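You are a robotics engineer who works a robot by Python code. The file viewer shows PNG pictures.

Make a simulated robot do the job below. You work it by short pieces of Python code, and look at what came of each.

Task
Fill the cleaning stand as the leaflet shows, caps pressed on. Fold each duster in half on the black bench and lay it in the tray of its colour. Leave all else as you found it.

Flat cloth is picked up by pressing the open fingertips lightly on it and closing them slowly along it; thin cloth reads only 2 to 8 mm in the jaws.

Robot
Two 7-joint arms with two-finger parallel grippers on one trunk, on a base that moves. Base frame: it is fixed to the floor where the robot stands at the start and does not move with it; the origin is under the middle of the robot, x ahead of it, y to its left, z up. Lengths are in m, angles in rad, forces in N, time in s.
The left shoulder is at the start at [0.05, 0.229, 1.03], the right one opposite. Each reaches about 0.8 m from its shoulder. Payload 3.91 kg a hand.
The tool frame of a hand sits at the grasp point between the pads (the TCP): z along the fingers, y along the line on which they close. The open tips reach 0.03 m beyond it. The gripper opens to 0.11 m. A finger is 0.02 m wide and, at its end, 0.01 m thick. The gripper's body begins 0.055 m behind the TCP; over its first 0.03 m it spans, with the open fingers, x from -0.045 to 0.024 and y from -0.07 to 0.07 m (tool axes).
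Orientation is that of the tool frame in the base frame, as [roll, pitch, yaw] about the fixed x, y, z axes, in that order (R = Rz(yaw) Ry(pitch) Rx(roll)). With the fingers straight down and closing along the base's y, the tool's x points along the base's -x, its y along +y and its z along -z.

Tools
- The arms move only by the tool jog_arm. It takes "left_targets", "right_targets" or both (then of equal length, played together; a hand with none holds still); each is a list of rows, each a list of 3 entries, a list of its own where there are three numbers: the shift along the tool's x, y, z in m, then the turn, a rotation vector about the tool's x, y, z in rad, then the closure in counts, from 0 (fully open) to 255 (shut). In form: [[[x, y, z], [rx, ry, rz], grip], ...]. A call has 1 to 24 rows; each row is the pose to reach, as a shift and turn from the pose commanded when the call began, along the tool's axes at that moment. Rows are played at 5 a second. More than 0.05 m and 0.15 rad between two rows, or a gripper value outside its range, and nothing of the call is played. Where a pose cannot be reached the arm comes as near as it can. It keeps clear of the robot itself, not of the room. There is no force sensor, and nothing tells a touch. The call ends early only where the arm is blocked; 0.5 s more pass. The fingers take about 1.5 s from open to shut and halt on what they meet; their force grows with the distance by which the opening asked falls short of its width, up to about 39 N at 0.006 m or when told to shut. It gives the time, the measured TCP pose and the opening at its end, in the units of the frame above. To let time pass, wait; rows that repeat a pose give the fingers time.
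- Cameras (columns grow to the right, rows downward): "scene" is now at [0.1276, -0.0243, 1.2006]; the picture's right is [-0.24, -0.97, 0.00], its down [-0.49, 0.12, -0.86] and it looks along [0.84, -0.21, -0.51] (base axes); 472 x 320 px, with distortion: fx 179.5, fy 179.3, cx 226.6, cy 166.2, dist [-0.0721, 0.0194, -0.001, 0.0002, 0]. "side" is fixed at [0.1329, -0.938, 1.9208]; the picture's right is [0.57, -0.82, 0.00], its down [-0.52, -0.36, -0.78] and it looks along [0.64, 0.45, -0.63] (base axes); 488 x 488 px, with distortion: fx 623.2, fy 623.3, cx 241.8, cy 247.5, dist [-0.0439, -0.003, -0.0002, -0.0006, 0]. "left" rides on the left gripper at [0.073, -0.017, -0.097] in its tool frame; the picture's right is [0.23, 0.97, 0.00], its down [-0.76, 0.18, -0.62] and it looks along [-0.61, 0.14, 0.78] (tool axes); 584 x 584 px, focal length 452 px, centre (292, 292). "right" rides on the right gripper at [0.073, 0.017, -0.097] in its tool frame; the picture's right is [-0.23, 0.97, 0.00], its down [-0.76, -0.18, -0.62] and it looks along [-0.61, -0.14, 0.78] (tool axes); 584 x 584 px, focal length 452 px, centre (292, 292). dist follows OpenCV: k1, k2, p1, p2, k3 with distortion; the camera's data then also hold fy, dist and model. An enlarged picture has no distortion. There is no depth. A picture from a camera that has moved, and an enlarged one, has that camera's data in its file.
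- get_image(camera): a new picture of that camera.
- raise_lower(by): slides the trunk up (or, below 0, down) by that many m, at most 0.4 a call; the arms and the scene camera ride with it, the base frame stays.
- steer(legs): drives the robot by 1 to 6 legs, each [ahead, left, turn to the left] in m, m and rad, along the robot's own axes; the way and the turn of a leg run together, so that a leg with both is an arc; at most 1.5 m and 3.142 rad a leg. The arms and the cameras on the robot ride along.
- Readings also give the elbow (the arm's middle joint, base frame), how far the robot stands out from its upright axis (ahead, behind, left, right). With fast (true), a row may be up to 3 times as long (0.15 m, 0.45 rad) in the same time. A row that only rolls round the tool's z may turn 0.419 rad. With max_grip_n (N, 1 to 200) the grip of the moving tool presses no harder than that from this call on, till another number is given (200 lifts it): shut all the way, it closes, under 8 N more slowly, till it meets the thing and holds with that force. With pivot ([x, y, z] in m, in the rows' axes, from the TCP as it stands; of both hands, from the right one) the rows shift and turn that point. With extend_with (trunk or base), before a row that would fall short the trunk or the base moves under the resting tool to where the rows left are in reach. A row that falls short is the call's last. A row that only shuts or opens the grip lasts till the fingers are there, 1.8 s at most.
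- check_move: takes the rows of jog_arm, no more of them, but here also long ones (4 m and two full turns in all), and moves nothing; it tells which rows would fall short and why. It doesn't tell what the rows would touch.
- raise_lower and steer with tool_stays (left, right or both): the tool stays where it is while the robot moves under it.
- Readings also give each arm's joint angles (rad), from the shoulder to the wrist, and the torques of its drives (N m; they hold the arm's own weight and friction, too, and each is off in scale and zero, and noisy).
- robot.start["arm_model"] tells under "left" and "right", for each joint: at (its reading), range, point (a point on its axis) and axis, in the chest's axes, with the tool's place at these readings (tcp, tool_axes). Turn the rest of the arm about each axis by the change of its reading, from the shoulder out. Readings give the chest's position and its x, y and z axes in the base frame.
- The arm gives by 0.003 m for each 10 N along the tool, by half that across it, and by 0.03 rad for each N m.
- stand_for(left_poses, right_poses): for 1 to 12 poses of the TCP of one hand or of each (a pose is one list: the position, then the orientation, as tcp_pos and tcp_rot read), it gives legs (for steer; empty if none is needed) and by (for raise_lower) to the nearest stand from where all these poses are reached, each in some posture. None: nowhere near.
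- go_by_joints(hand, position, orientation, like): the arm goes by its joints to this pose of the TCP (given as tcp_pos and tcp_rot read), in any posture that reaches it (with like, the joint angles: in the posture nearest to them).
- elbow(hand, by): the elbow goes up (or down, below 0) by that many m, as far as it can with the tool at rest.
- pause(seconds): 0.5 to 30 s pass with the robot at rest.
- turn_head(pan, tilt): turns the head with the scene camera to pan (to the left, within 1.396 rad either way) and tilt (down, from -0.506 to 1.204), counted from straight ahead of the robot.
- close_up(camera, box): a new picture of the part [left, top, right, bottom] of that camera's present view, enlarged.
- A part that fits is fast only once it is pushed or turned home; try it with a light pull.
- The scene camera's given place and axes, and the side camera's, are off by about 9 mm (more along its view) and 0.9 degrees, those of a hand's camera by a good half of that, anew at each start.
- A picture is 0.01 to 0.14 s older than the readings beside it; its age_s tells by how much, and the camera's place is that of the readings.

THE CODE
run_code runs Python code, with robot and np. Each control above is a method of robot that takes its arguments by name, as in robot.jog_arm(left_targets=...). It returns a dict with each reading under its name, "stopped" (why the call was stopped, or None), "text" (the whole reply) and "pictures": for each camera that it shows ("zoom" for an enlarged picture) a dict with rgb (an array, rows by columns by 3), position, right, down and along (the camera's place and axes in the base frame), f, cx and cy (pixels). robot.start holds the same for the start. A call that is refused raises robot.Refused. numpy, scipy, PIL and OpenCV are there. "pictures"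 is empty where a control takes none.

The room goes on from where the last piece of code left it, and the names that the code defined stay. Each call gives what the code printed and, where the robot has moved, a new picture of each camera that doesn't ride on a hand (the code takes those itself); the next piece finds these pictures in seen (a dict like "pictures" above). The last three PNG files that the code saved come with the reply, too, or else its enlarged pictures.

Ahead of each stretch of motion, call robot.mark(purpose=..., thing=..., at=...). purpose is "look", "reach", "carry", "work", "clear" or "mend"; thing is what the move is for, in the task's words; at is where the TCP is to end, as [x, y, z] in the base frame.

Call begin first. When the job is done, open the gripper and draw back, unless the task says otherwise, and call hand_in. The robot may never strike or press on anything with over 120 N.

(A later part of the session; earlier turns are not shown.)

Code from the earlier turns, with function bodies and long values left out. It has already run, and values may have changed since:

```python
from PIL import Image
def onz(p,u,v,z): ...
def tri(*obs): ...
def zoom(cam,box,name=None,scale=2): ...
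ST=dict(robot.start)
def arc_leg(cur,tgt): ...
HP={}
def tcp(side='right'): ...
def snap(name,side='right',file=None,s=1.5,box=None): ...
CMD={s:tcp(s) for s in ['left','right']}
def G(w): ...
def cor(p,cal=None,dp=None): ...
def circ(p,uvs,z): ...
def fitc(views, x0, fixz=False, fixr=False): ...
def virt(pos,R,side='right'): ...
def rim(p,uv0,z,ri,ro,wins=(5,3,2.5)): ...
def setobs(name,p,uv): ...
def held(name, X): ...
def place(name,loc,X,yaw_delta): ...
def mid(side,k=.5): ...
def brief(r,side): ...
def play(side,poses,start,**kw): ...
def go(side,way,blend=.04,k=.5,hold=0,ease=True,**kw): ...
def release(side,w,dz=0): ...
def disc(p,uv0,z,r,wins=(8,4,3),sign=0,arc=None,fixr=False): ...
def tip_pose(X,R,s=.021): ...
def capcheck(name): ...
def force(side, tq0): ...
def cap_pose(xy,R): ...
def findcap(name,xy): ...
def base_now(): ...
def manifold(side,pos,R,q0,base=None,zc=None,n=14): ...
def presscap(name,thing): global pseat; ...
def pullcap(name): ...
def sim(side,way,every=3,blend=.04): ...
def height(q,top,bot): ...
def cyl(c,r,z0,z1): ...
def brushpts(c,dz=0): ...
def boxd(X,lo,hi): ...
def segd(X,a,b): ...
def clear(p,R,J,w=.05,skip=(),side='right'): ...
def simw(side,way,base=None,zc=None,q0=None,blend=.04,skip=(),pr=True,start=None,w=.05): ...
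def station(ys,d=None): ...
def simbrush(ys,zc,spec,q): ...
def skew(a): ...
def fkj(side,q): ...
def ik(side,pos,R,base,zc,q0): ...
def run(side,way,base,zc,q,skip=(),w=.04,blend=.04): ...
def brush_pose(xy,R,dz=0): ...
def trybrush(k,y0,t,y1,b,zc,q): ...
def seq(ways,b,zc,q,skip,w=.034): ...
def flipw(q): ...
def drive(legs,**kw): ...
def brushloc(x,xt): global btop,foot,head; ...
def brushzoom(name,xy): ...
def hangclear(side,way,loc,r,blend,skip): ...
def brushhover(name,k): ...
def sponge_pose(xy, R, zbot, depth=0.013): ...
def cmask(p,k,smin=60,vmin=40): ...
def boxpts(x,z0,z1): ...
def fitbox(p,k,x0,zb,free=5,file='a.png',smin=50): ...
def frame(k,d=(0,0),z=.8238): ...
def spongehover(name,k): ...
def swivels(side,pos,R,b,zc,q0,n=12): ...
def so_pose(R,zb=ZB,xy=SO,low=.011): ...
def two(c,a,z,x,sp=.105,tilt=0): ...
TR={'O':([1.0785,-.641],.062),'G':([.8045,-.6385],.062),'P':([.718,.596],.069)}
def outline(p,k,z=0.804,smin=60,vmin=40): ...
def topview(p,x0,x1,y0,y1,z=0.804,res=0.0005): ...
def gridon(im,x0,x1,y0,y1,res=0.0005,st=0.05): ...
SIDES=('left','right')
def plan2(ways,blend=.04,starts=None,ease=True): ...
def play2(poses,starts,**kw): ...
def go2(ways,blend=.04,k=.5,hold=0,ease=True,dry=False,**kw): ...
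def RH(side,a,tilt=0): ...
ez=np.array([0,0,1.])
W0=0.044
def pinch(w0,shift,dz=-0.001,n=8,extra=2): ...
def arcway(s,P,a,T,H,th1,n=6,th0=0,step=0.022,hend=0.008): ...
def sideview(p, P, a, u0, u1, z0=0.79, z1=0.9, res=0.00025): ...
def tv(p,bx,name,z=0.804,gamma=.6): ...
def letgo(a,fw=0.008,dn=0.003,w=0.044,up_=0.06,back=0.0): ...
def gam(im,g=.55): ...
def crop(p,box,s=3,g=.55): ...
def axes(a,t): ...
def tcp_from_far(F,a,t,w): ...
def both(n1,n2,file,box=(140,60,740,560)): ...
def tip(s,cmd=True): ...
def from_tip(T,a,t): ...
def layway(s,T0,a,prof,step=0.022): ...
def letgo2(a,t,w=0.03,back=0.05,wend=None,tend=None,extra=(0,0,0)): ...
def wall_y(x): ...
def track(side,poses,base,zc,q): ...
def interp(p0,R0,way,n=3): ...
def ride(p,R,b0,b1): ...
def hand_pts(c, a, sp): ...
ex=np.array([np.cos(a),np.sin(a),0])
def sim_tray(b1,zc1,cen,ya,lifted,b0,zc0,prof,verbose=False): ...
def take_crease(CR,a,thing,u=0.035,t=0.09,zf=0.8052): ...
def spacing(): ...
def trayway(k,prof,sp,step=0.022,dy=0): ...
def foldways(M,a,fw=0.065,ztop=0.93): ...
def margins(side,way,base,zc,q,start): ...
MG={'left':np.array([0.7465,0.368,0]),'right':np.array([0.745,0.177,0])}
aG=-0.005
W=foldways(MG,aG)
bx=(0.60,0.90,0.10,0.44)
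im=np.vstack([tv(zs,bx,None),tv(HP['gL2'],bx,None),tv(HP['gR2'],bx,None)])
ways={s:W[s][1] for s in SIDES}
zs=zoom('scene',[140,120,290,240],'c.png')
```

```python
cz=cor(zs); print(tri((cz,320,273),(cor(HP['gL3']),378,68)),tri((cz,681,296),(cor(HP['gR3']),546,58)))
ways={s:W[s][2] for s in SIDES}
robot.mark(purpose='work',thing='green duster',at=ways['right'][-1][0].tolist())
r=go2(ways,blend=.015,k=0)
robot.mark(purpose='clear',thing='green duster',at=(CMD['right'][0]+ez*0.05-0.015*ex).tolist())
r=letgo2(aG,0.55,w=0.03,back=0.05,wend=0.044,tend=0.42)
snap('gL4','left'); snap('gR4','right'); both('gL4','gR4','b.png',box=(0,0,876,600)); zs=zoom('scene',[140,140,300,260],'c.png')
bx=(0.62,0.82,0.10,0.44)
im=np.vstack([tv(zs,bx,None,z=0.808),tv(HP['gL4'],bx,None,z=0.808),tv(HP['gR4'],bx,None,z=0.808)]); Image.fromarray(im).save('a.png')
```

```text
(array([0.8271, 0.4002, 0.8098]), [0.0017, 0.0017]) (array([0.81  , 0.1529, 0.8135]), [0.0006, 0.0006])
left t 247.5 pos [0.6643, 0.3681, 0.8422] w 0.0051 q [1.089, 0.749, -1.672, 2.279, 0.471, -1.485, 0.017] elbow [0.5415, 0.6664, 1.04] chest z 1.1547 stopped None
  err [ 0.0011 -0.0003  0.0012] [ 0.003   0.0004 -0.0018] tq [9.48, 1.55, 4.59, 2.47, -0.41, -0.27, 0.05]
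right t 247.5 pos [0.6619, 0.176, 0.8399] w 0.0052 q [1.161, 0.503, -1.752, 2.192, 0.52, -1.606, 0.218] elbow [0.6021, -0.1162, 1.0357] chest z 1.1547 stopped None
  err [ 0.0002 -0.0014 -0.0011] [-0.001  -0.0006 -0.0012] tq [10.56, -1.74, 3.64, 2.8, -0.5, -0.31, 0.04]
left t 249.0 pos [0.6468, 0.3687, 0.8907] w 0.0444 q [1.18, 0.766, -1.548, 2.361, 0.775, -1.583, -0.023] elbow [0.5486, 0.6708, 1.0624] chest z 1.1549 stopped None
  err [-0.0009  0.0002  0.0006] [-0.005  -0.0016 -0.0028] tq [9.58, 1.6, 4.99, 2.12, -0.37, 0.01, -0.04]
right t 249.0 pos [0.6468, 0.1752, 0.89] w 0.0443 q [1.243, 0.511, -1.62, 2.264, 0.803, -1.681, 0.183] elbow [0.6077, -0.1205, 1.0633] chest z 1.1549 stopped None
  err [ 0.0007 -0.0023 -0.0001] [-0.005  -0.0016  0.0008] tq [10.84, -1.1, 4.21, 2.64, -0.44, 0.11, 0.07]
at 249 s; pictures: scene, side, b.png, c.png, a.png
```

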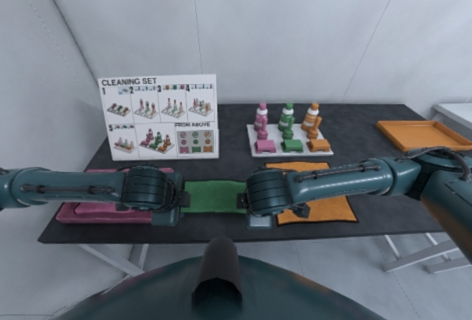

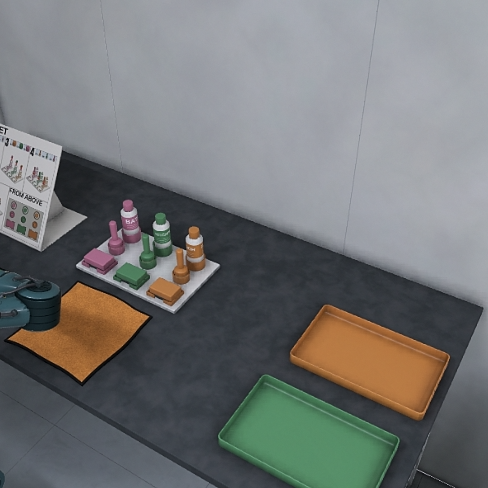

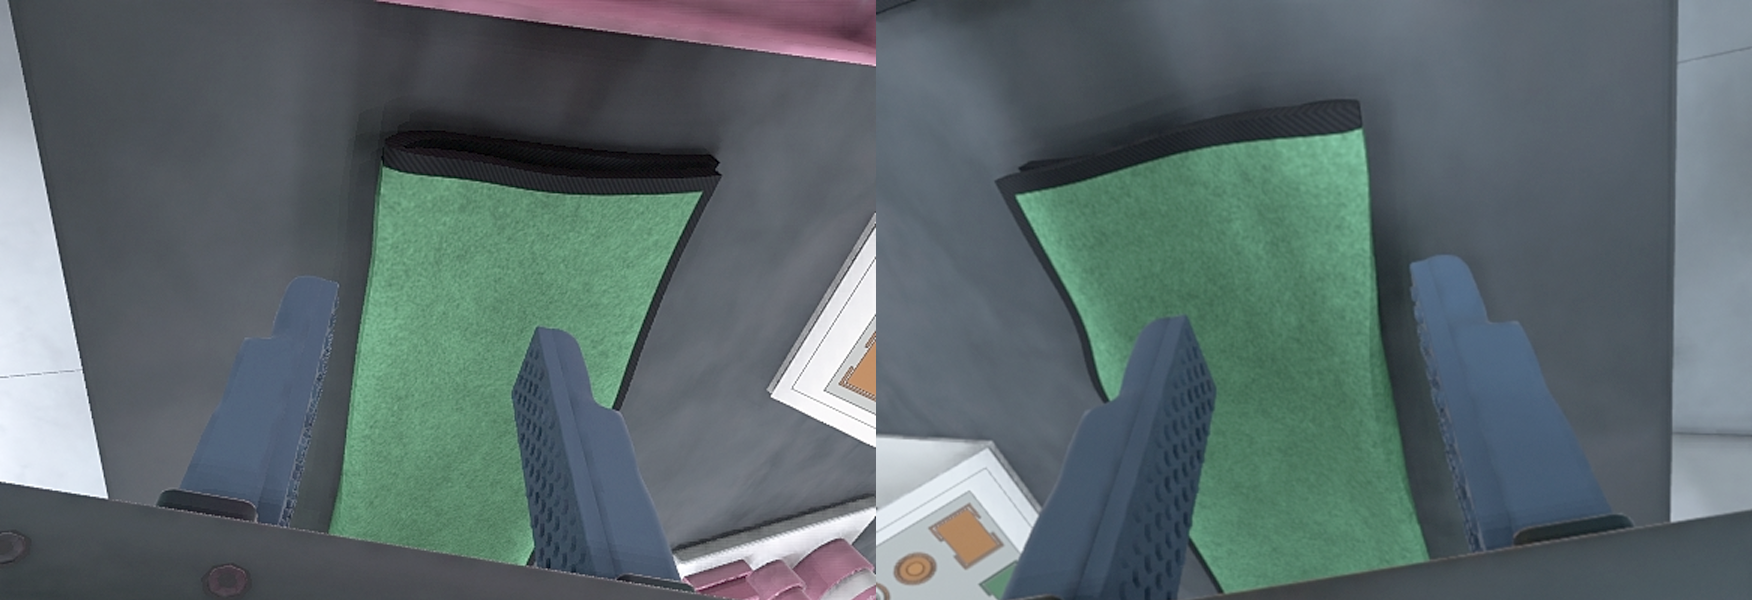

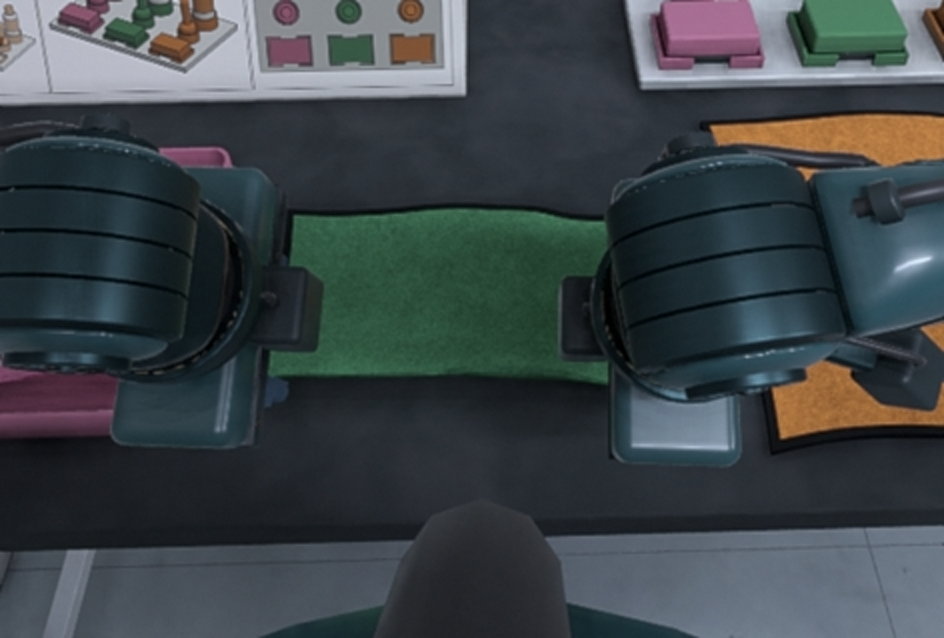

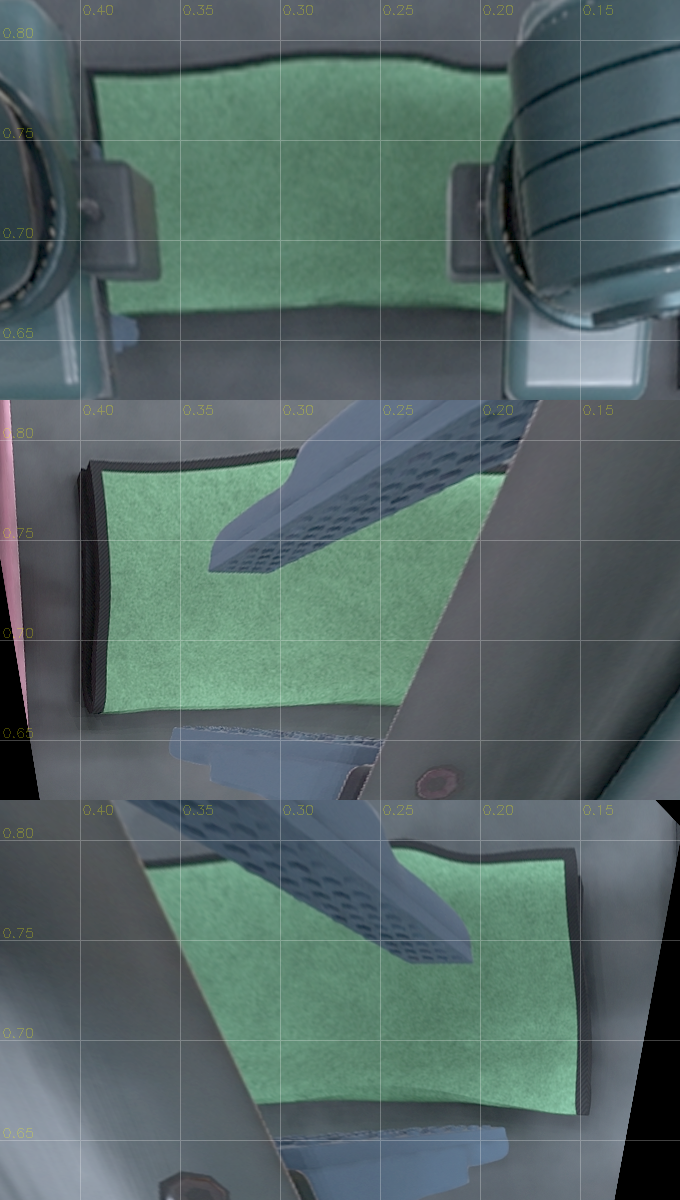

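```python
a=0.0; ex=np.array([1.,0,0]); ey=np.array([0,1.,0])
CR={'left':np.array([0.6645,0.367,0]),'right':np.array([0.6648,0.177,0])}
r=take_crease(CR,a,'green duster')
def lift_folded(a,thing,fw=0.03):
    e=np.array([np.cos(a),np.sin(a),0]); ways={}
    for s in SIDES:
        p=CMD[s][0]; ways[s]=[(p+ez*0.04+e*0.005,RH(s,a,0.09),None,0.022),(p+ez*0.11+e*fw,RH(s,a,0.2),None,0.035),(p+ez*0.16+e*fw*1.2,RH(s,a,0.3),None,0.035)]
    robot.mark(purpose='carry',thing=thing,at=ways['right'][-1][0].tolist())
    return go2(ways,blend=.03,k=0)
if min(ST['left_width'],ST['right_width'])>0.003:
    r=lift_folded(a,'green duster',0.05)
snap('gL7','left'); snap('gR7','right'); both('gL7','gR7','b.png',box=(0,0,876,600)); zs=zoom('scene',[140,120,290,240],'c.png')
```

```text
left t 250.9 pos [0.6749, 0.3669, 0.8349] w 0.0442 q [1.161, 0.679, -1.539, 2.0, 1.094, -1.478, -0.258] elbow [0.5625, 0.6508, 1.0562] chest z 1.1543 stopped None
  err [-0.0001 -0.0001  0.0025] [ 0.003  -0.0026  0.0002] tq [10.77, 1.11, 4.88, 1.88, -0.02, -0.02, 0.04]
right t 250.9 pos [0.6751, 0.1771, 0.8337] w 0.0443 q [1.171, 0.503, -1.56, 1.932, 1.089, -1.515, -0.106] elbow [0.6087, -0.1204, 1.0415] chest z 1.1543 stopped None
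  err [-0.0002  0.0001  0.0013] [-0.001  -0.0006  0.0008] tq [10.81, -1.37, 3.3, 2.14, -0.2, 0.23, 0.1]
left t 253.5 pos [0.6914, 0.3665, 0.8374] w 0.0071 q [1.173, 0.66, -1.524, 1.936, 1.129, -1.475, -0.309] elbow [0.5671, 0.6428, 1.0543] chest z 1.1543 stopped None
  err [-0.002  -0.0005  0.0038] [0.001  0.0074 0.0012] tq [11.73, 1.82, 5.05, 0.44, -0.78, 0.2, 0.01]
right t 253.5 pos [0.6894, 0.179, 0.8374] w 0.0081 q [1.182, 0.494, -1.543, 1.876, 1.115, -1.499, -0.161] elbow [0.6101, -0.1159, 1.0491] chest z 1.1543 stopped None
  err [-0.0043  0.002   0.0038] [0.01   0.0034 0.0068] tq [11.12, -0.13, 3.01, -0.42, -1.27, -0.03, -0.04]
left t 255.5 pos [0.754, 0.3669, 0.9942] w 0.0051 q [1.445, 0.646, -1.354, 1.937, 1.248, -1.637, -0.351] elbow [0.5868, 0.641, 1.1248] chest z 1.1561 stopped None
  err [ 0.0006 -0.0001  0.0006] [-0.004   0.0054 -0.0018] tq [13.12, 2.14, 5.97, 0.3, -0.41, -0.22, 0.0]
right t 255.5 pos [0.7537, 0.1765, 0.9944] w 0.0064 q [1.463, 0.489, -1.388, 1.885, 1.222, -1.665, -0.201] elbow [0.6316, -0.1168, 1.1288] chest z 1.1561 stopped None
  err [ 0.     -0.0005  0.0008] [ 0.006  -0.0046  0.0048] tq [13.46, -0.45, 4.66, 0.54, -0.6, -0.18, 0.06]
at 257 s; pictures: scene, side, b.png, c.png
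```

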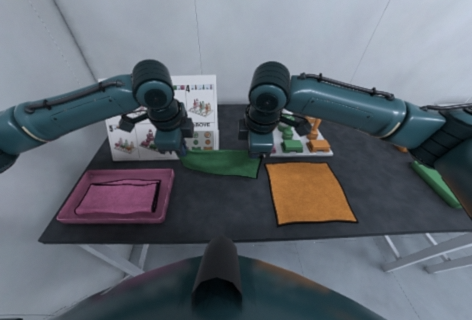

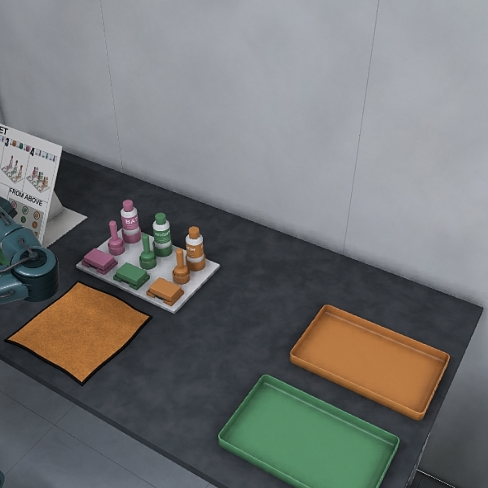

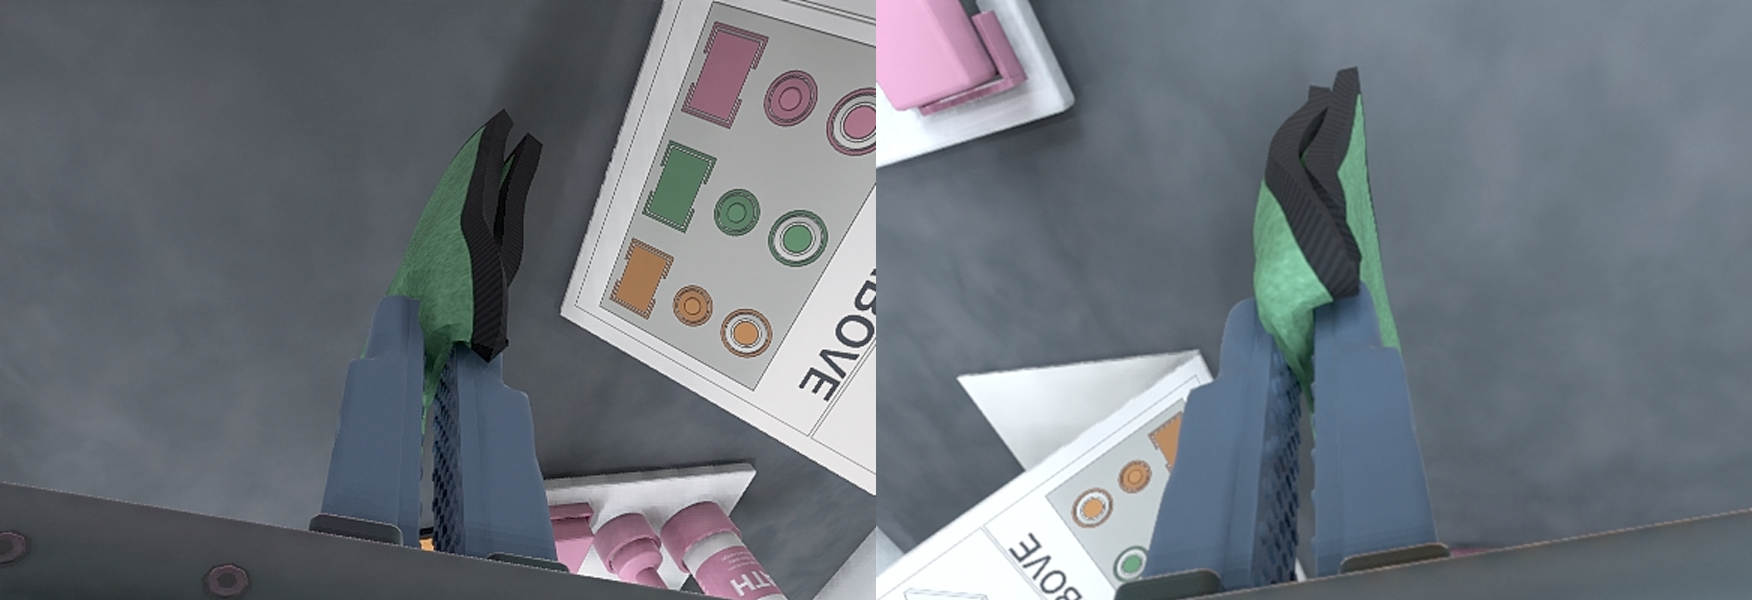

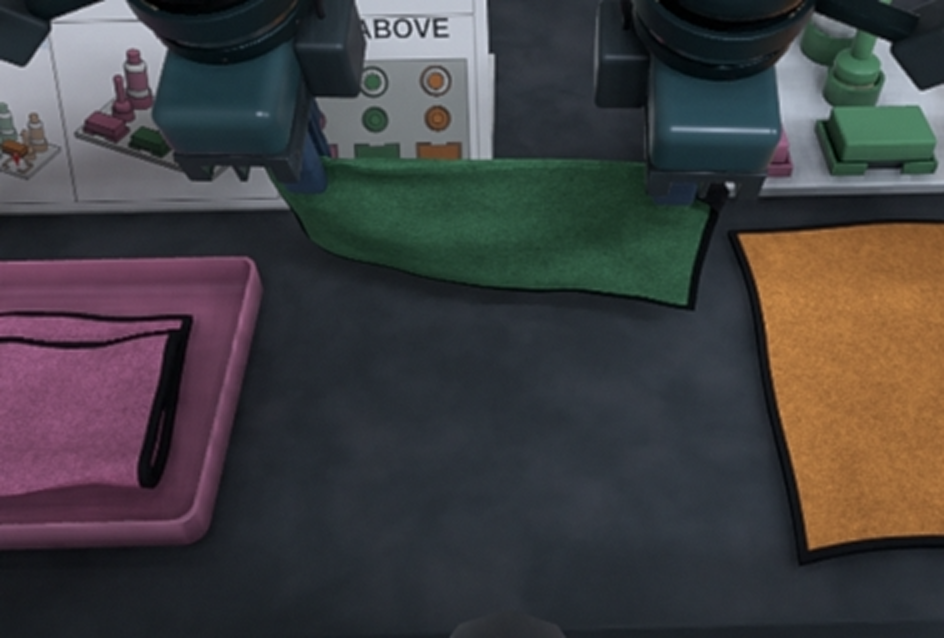

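```python
b0,zc=base_now(); b1=[0.365,-0.62,0.055]
robot.mark(purpose='carry',thing='green duster',at=ride(*tcp('right'),b0,b1)[0].tolist())
r=drive([arc_leg(np.array(b0),b1)]); brief(r,'left'); print(r['stands out'])
zs=zoom('scene',[140,105,330,255],'a.png')
snap('gL7','left'); snap('gR7','right'); both('gL7','gR7','b.png',box=(0,0,876,600)); z2=zoom('side',[210,280,470,488],'c.png')
```

```text
base [ 0.3665 -0.6257  0.0534] edge 0.276 None
right t 264.9 pos [0.8319, -0.6699, 0.994] w 0.0064 q [1.463, 0.489, -1.388, 1.885, 1.222, -1.663, -0.201] elbow [0.716, -0.9624, 1.126] chest z 1.1569 stopped None
left t 264.9 pos [0.8266, -0.481, 0.9954] w 0.0051 q [1.445, 0.644, -1.354, 1.937, 1.248, -1.637, -0.351] elbow [0.6504, -0.2108, 1.1266] chest z 1.1569 stopped None
[0.506, 0.295, 0.463, 0.417]
at 266 s; pictures: scene, side, a.png, b.png, c.png
```

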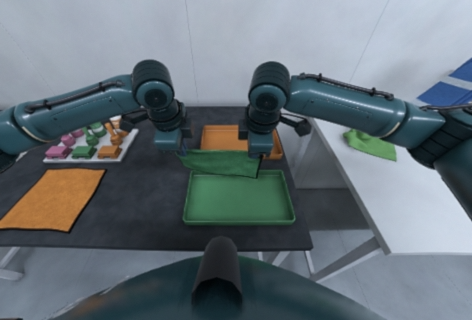

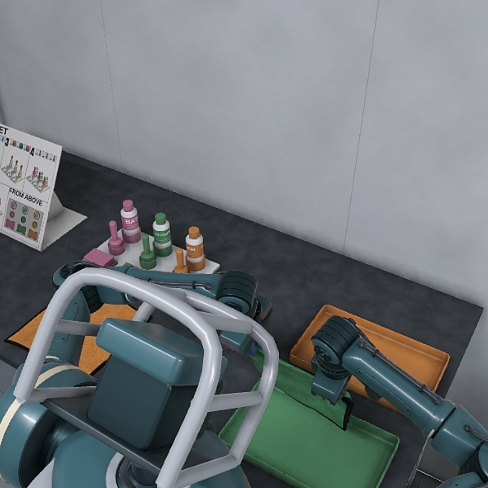

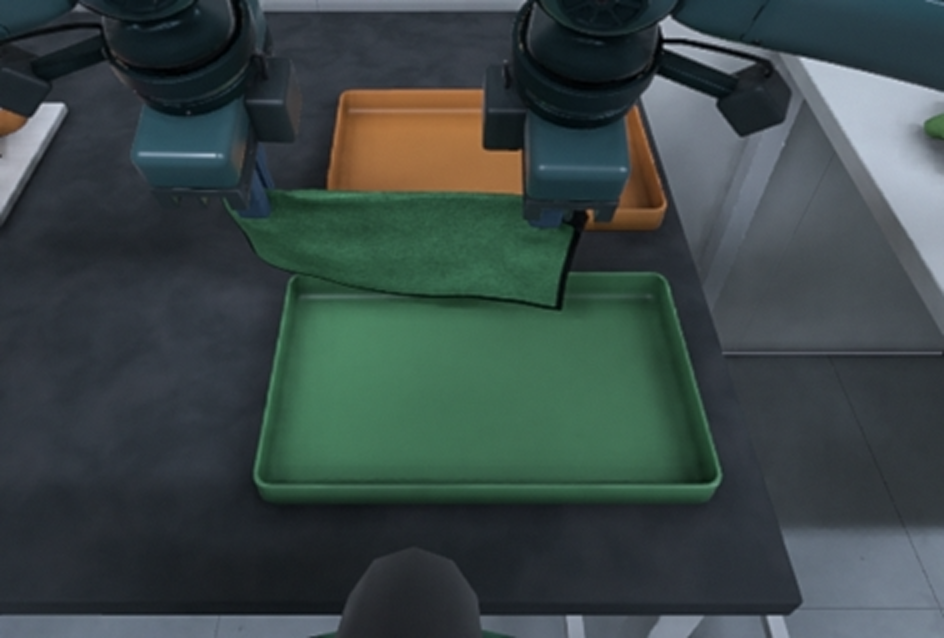

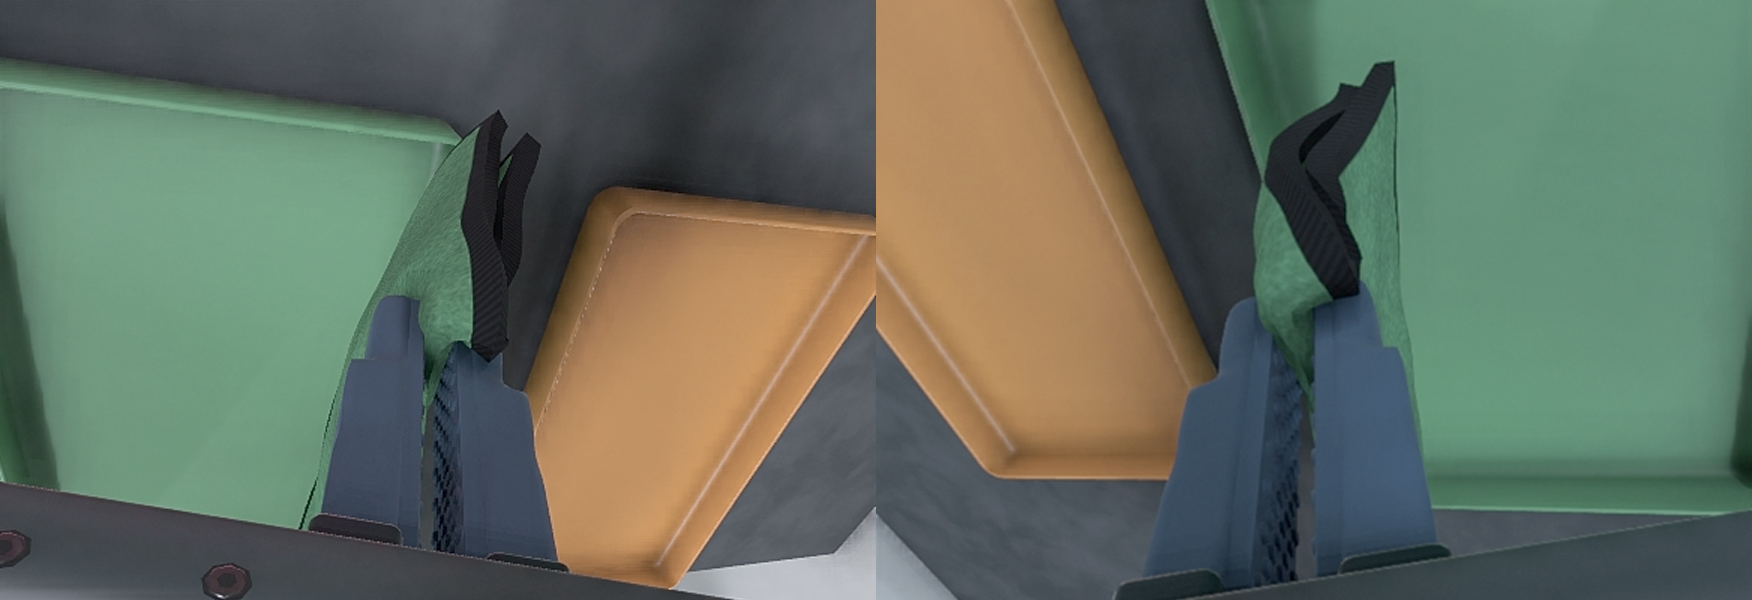

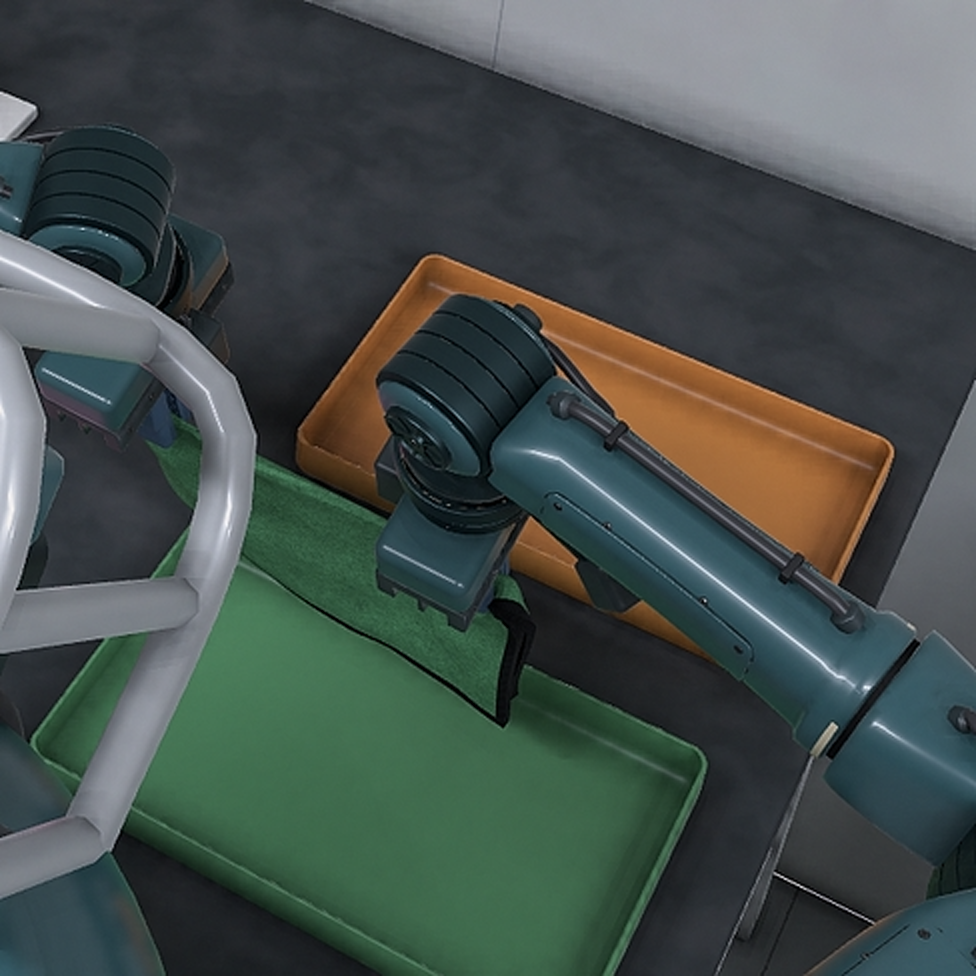

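```python
cz,cs,cl,cr=cor(zs),cor(z2),cor(HP['gL7']),cor(HP['gR7'])
print('near right',tri((cz,560,309),(cs,505,726),(cr,1386-876,62)))
print('near left ray',[onz(cl,503,114,z).round(3) for z in (0.85,0.86,0.87)], [onz(cz,262,258,z).round(3) for z in (0.85,0.86,0.87)])
print('mid',tri((cz,420,296),(cs,345,625)))
print('tips',tip('left'),tip('right'))
bx=(0.67,1.22,-0.84,-0.44)
im=np.hstack([tv(zs,bx,None,z=0.829),tv(z2,bx,None,z=0.829)]); Image.fromarray(im).save('a.png')
```

```text
near right (array([ 0.8458, -0.6947,  0.8537]), [0.0008, 0.002, 0.0013])
near left ray [array([ 0.891, -0.455,  0.85 ]), array([ 0.886, -0.452,  0.86 ]), array([ 0.882, -0.45 ,  0.87 ])] [array([ 0.888, -0.451,  0.85 ]), array([ 0.879, -0.455,  0.86 ]), array([ 0.869, -0.459,  0.87 ])]
mid (array([ 0.8726, -0.5838,  0.8272]), [0.001, 0.001])
tips [ 0.835  -0.4808  0.9673] [ 0.8406 -0.6695  0.966 ]
at 266 s; pictures: a.png
```

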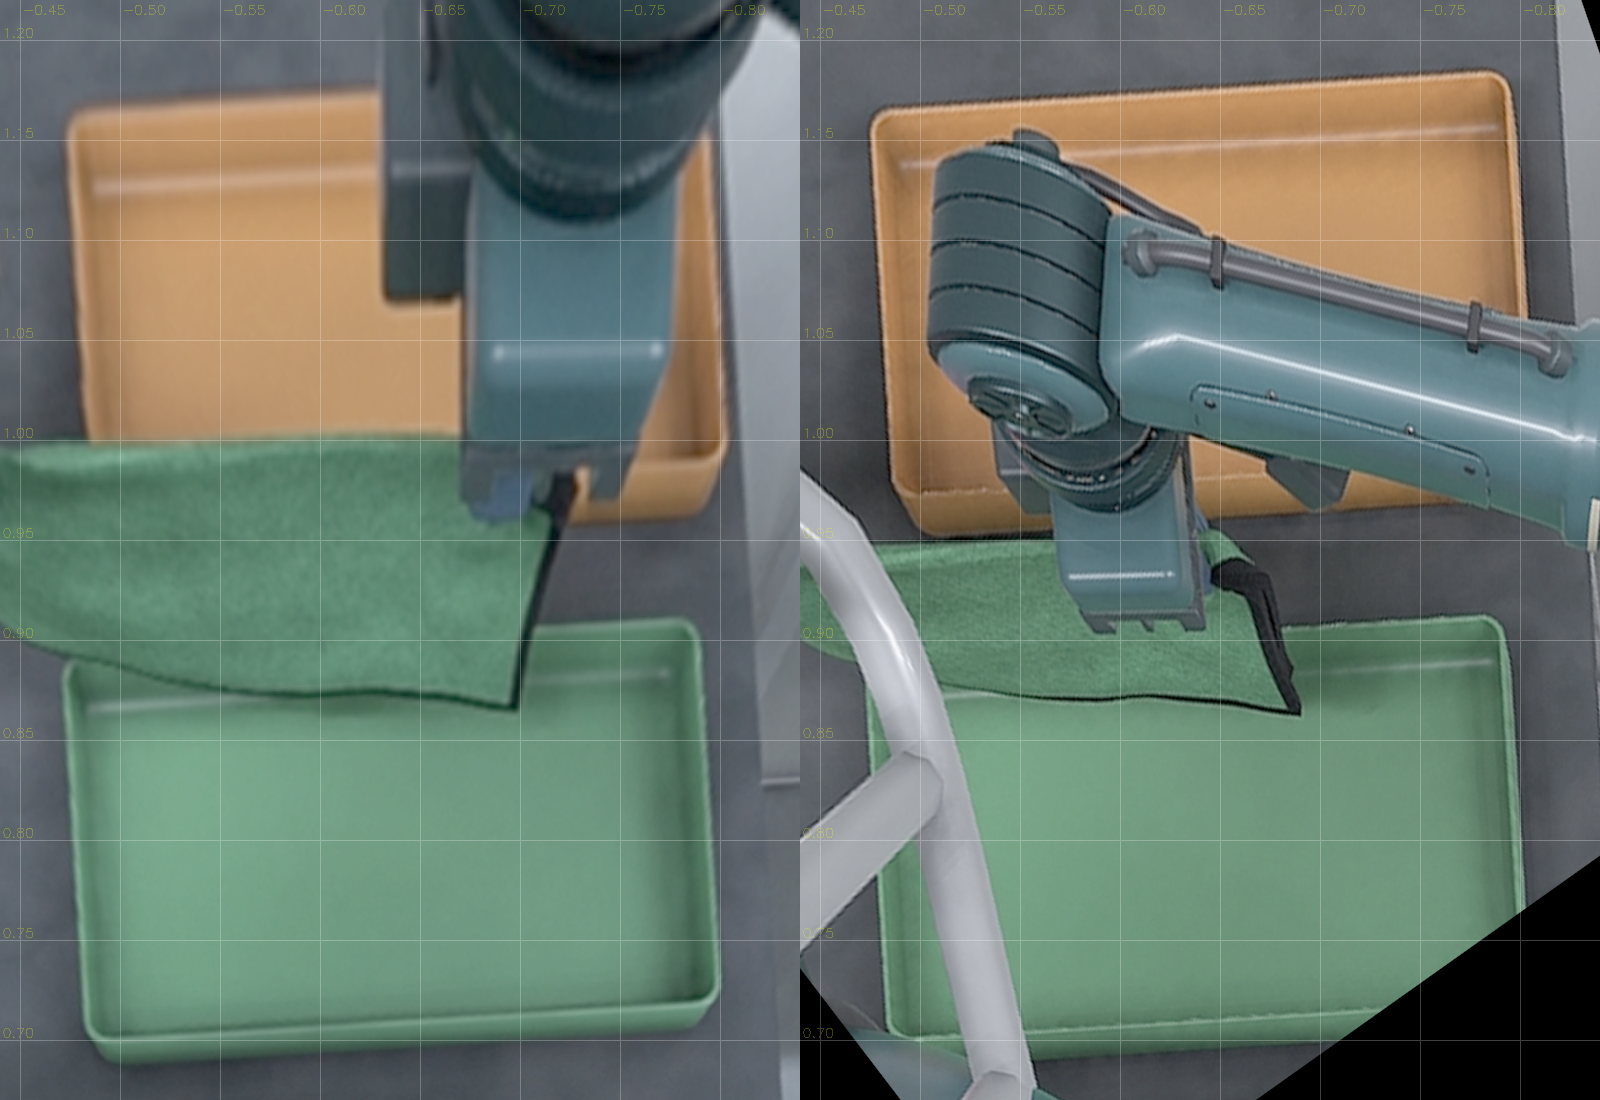

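```python
TR['G']=([0.806,-0.637],0.063); TR['O']=([1.078,-0.640],0.063); SP=spacing(); print(SP)
profG=[(0.062,0.955,0.32),(0.061,0.917,0.38),(0.03,0.903,0.45),(-0.005,0.87,0.52),(-0.04,0.832,0.55),(-0.049,0.8195,0.55)]
ways=trayway('G',profG,SP,step=0.021)
_=go2(ways,blend=.014,k=0,dry=True)
robot.mark(purpose='carry',thing='green duster',at=ways['right'][-1][0].tolist())
r=go2(ways,blend=.014,k=0)
zs=zoom('scene',[160,140,330,255],'a.png'); snap('gL8','left'); snap('gR8','right'); both('gL8','gR8','b.png',box=(0,0,876,600))
```

```text
0.18871314782536572
13 rows
every row is in reach
left t 268.7 pos [0.7366, -0.5472, 0.8429] w 0.0053 q [1.15, 0.485, -1.733, 2.178, 0.513, -1.604, 0.19] elbow [0.6533, -0.2566, 1.0384] chest z 1.1543 stopped None
  err [ 0.0007 -0.0003 -0.0016] [-0.0038 -0.0038 -0.0018] tq [10.56, -0.03, 4.83, 1.98, -0.28, -0.3, -0.03]
right t 268.7 pos [0.7475, -0.7362, 0.8442] w 0.0064 q [1.093, 0.766, -1.681, 2.293, 0.469, -1.485, 0.042] elbow [0.6469, -1.0406, 1.0436] chest z 1.1543 stopped None
  err [-0.0003 -0.001  -0.0003] [0.0027 0.0046 0.0018] tq [9.75, 0.16, 3.4, 3.0, -0.52, -0.25, 0.01]
at 269 s; pictures: scene, side, a.png, b.png
```

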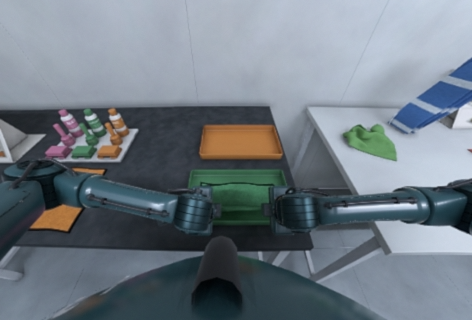

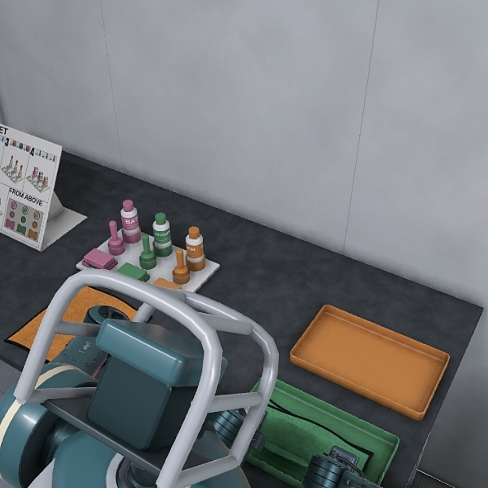

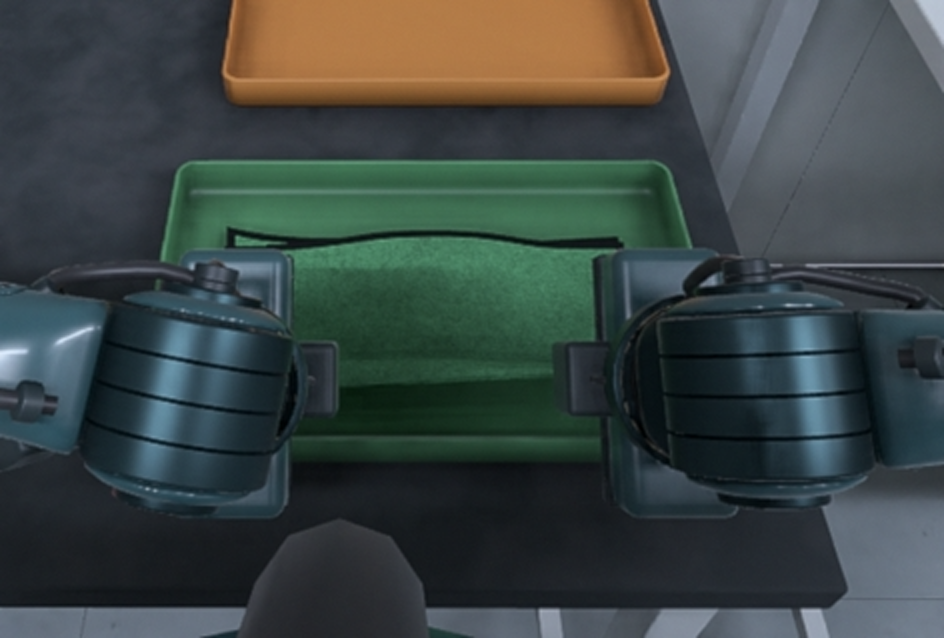

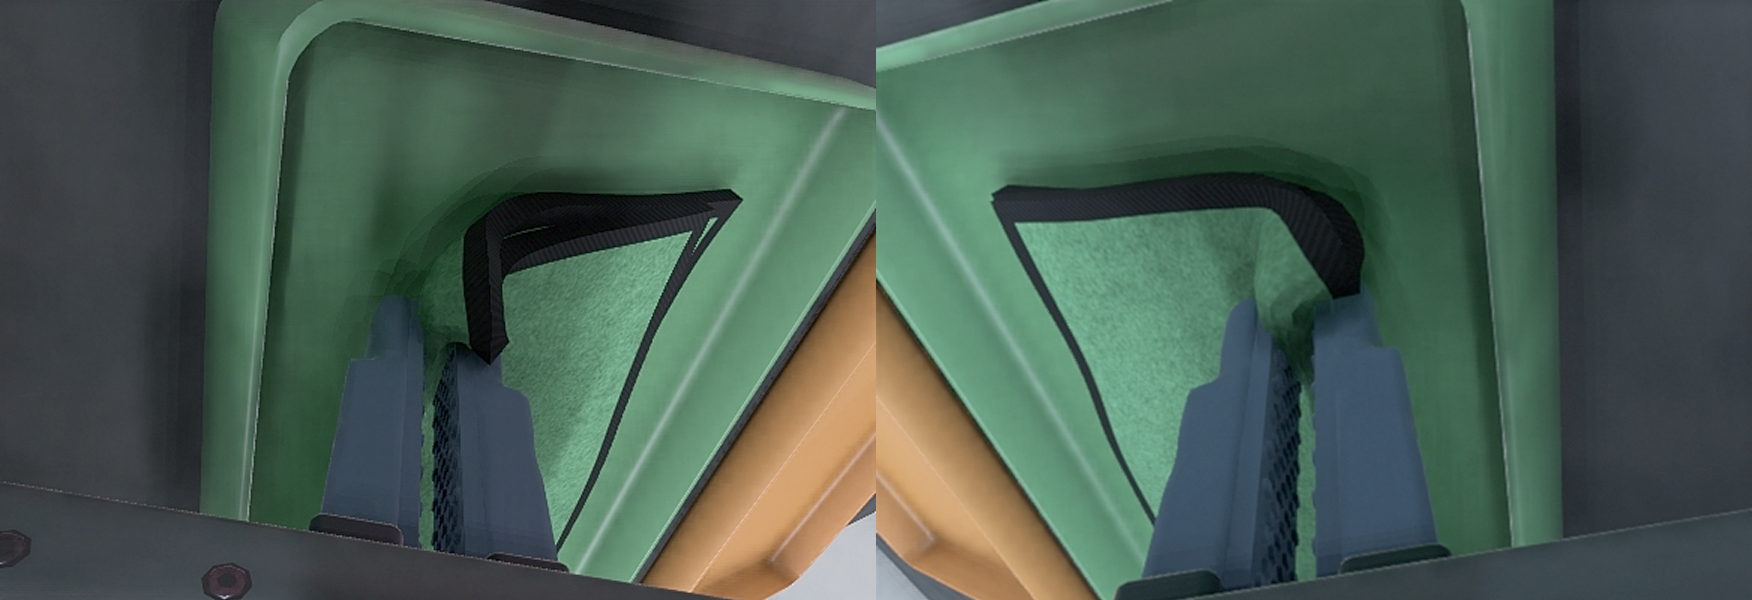

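```python
ya=TR['G'][1]
robot.mark(purpose='clear',thing='green duster',at=(CMD['right'][0]+ez*0.06-0.015*ex).tolist())
r=letgo2(ya,0.55,w=0.03,back=0.052,wend=0.044,tend=0.42,extra=(0,0,0.01))
snap('gL9','left'); snap('gR9','right'); both('gL9','gR9','b.png',box=(0,0,876,600))
bx=(0.68,0.92,-0.81,-0.46)
im=np.vstack([tv(HP['gL9'],bx,None,z=0.810),tv(HP['gR9'],bx,None,z=0.810)]); Image.fromarray(im).save('a.png')
```

```text
left t 270.3 pos [0.718, -0.5484, 0.9059] w 0.0442 q [1.232, 0.487, -1.553, 2.265, 0.834, -1.723, 0.15] elbow [0.6648, -0.2543, 1.0595] chest z 1.1543 stopped None
  err [-0.0013 -0.0005  0.0006] [-0.0031  0.0012 -0.0038] tq [10.74, -0.76, 5.07, 1.54, -0.37, -0.04, 0.02]
right t 270.3 pos [0.7301, -0.7378, 0.9032] w 0.0441 q [1.208, 0.777, -1.532, 2.386, 0.815, -1.614, -0.003] elbow [0.6598, -1.0455, 1.073] chest z 1.1543 stopped None
  err [-0.0006 -0.0015 -0.0018] [-0.004  -0.0008  0.0028] tq [10.26, -0.6, 3.97, 2.49, -0.4, -0.01, 0.09]
at 270 s; pictures: scene, side, b.png, a.png
```

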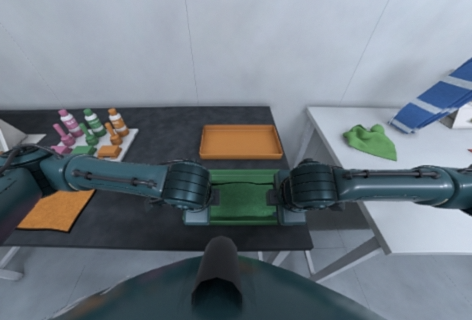

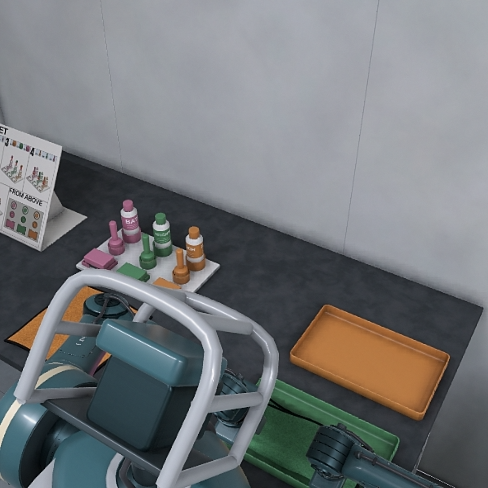

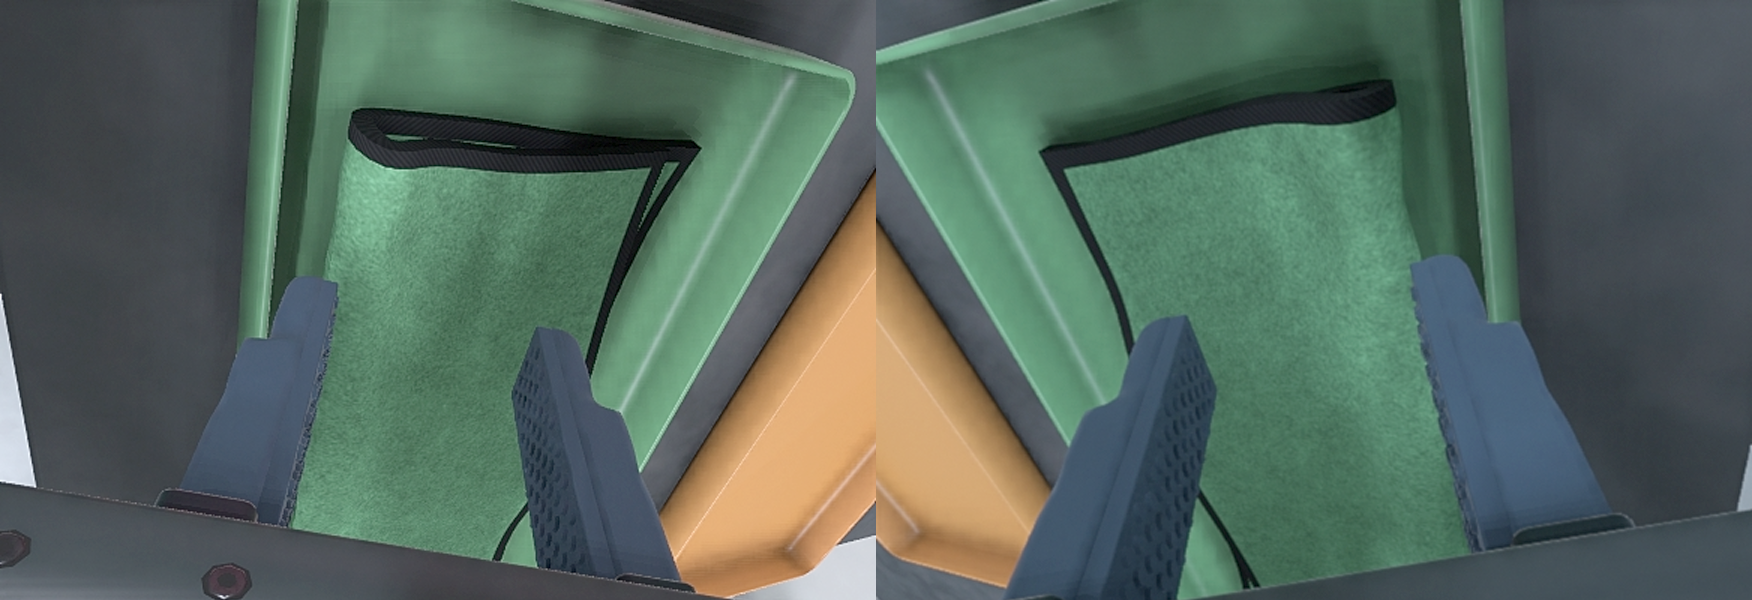

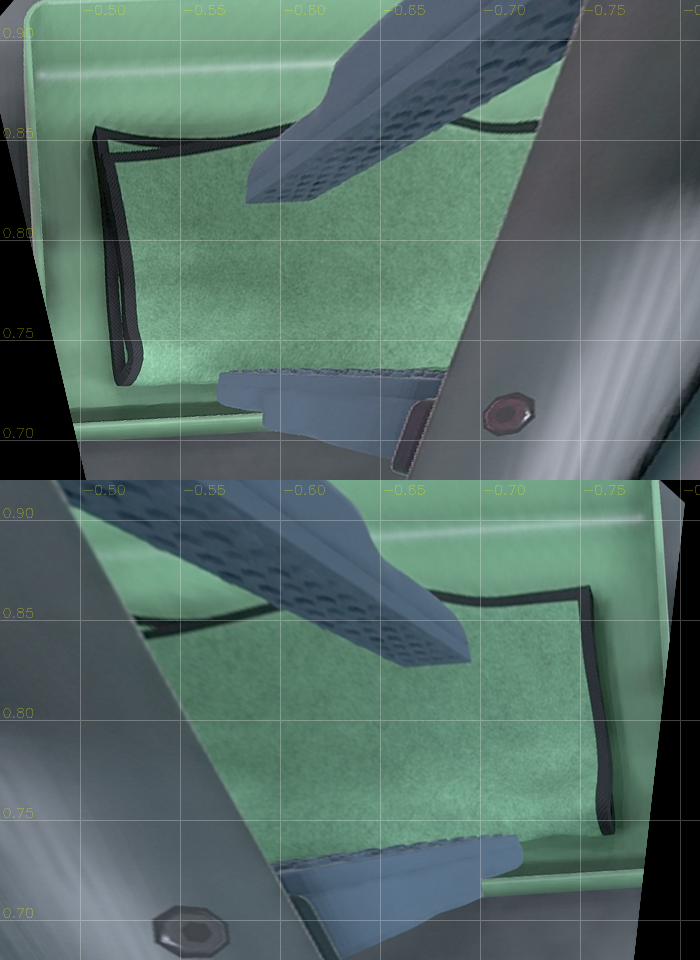

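```python
b0,zc=base_now(); b1=[0.31,-0.03,0.055]
robot.mark(purpose='reach',thing='orange duster',at=[0.770,-0.114,0.831])
r=drive([arc_leg(np.array(b0),b1)]); brief(r,'left')
zs=zoom('scene',[140,125,300,255],'c.png'); snap('oL0','left'); snap('oR0','right')
bx=(0.60,0.93,-0.19,0.15)
im=np.hstack([tv(zs,bx,None),tv(HP['oL0'],bx,None),tv(HP['oR0'],bx,None)]); Image.fromarray(im).save('a.png')
z2=zoom('side',[0,270,160,400],None); tv(z2,bx,'b.png')
```

```text
base [ 0.3073 -0.028   0.0592] edge 0.294 None
right t 276.2 pos [0.6736, -0.1362, 0.9034] w 0.0441 q [1.208, 0.775, -1.534, 2.386, 0.815, -1.616, -0.002] elbow [0.6045, -0.4396, 1.0729] chest z 1.1546 stopped None
left t 276.2 pos [0.661, 0.0522, 0.9059] w 0.0442 q [1.232, 0.487, -1.553, 2.265, 0.833, -1.723, 0.15] elbow [0.605, 0.347, 1.0596] chest z 1.1546 stopped None
at 276 s; pictures: scene, side, c.png, b.png
```

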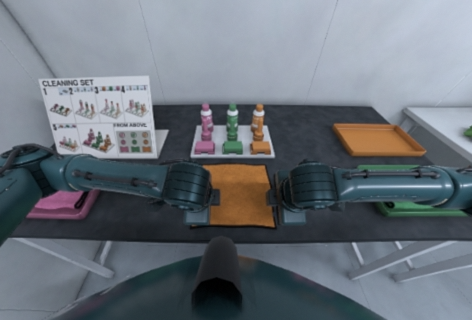

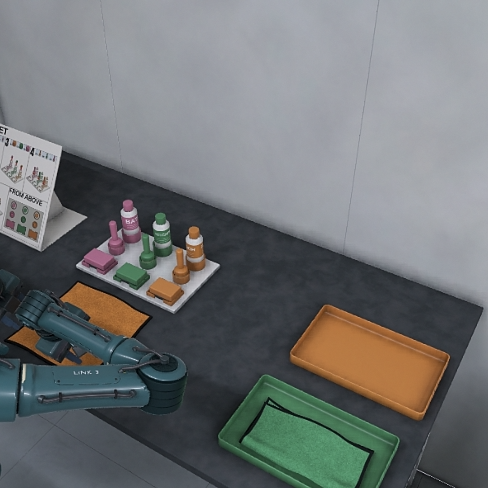

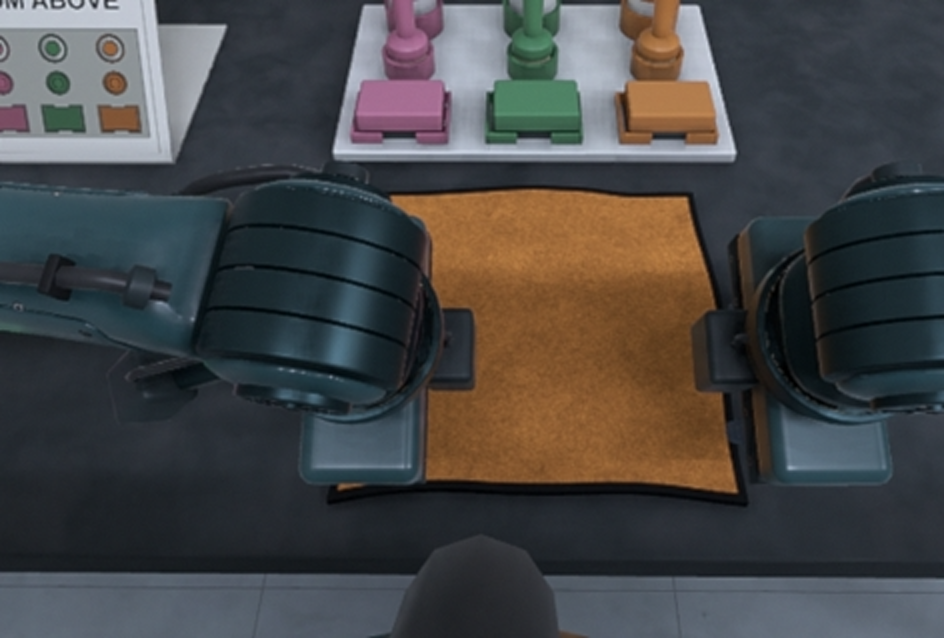

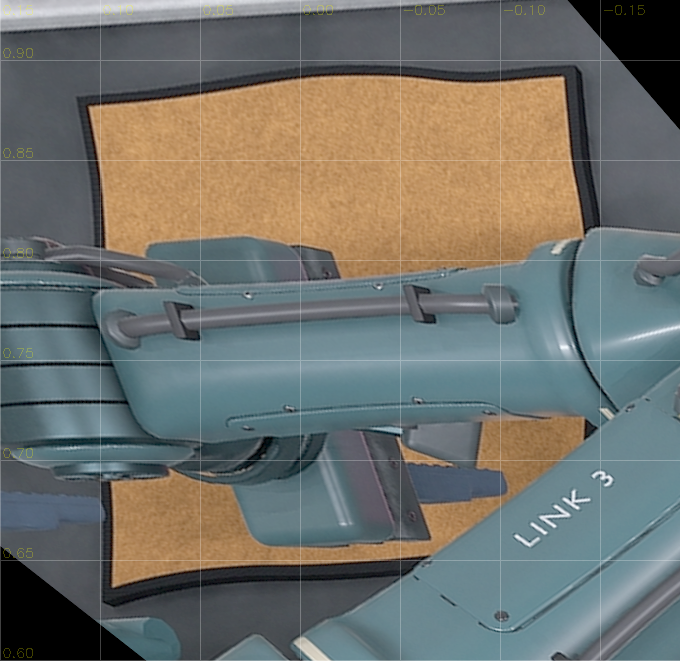

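View /a.png

```text
The path /a.png does not exist. Please provide a valid path.
```

```python
im=np.hstack([tv(zs,bx,None),tv(HP['oL0'],bx,None),tv(HP['oR0'],bx,None)]); Image.fromarray(im).resize((1800,int(im.shape[0]*1800/im.shape[1]))).save('d.png')
```

```text
at 276 s; pictures: d.png
```

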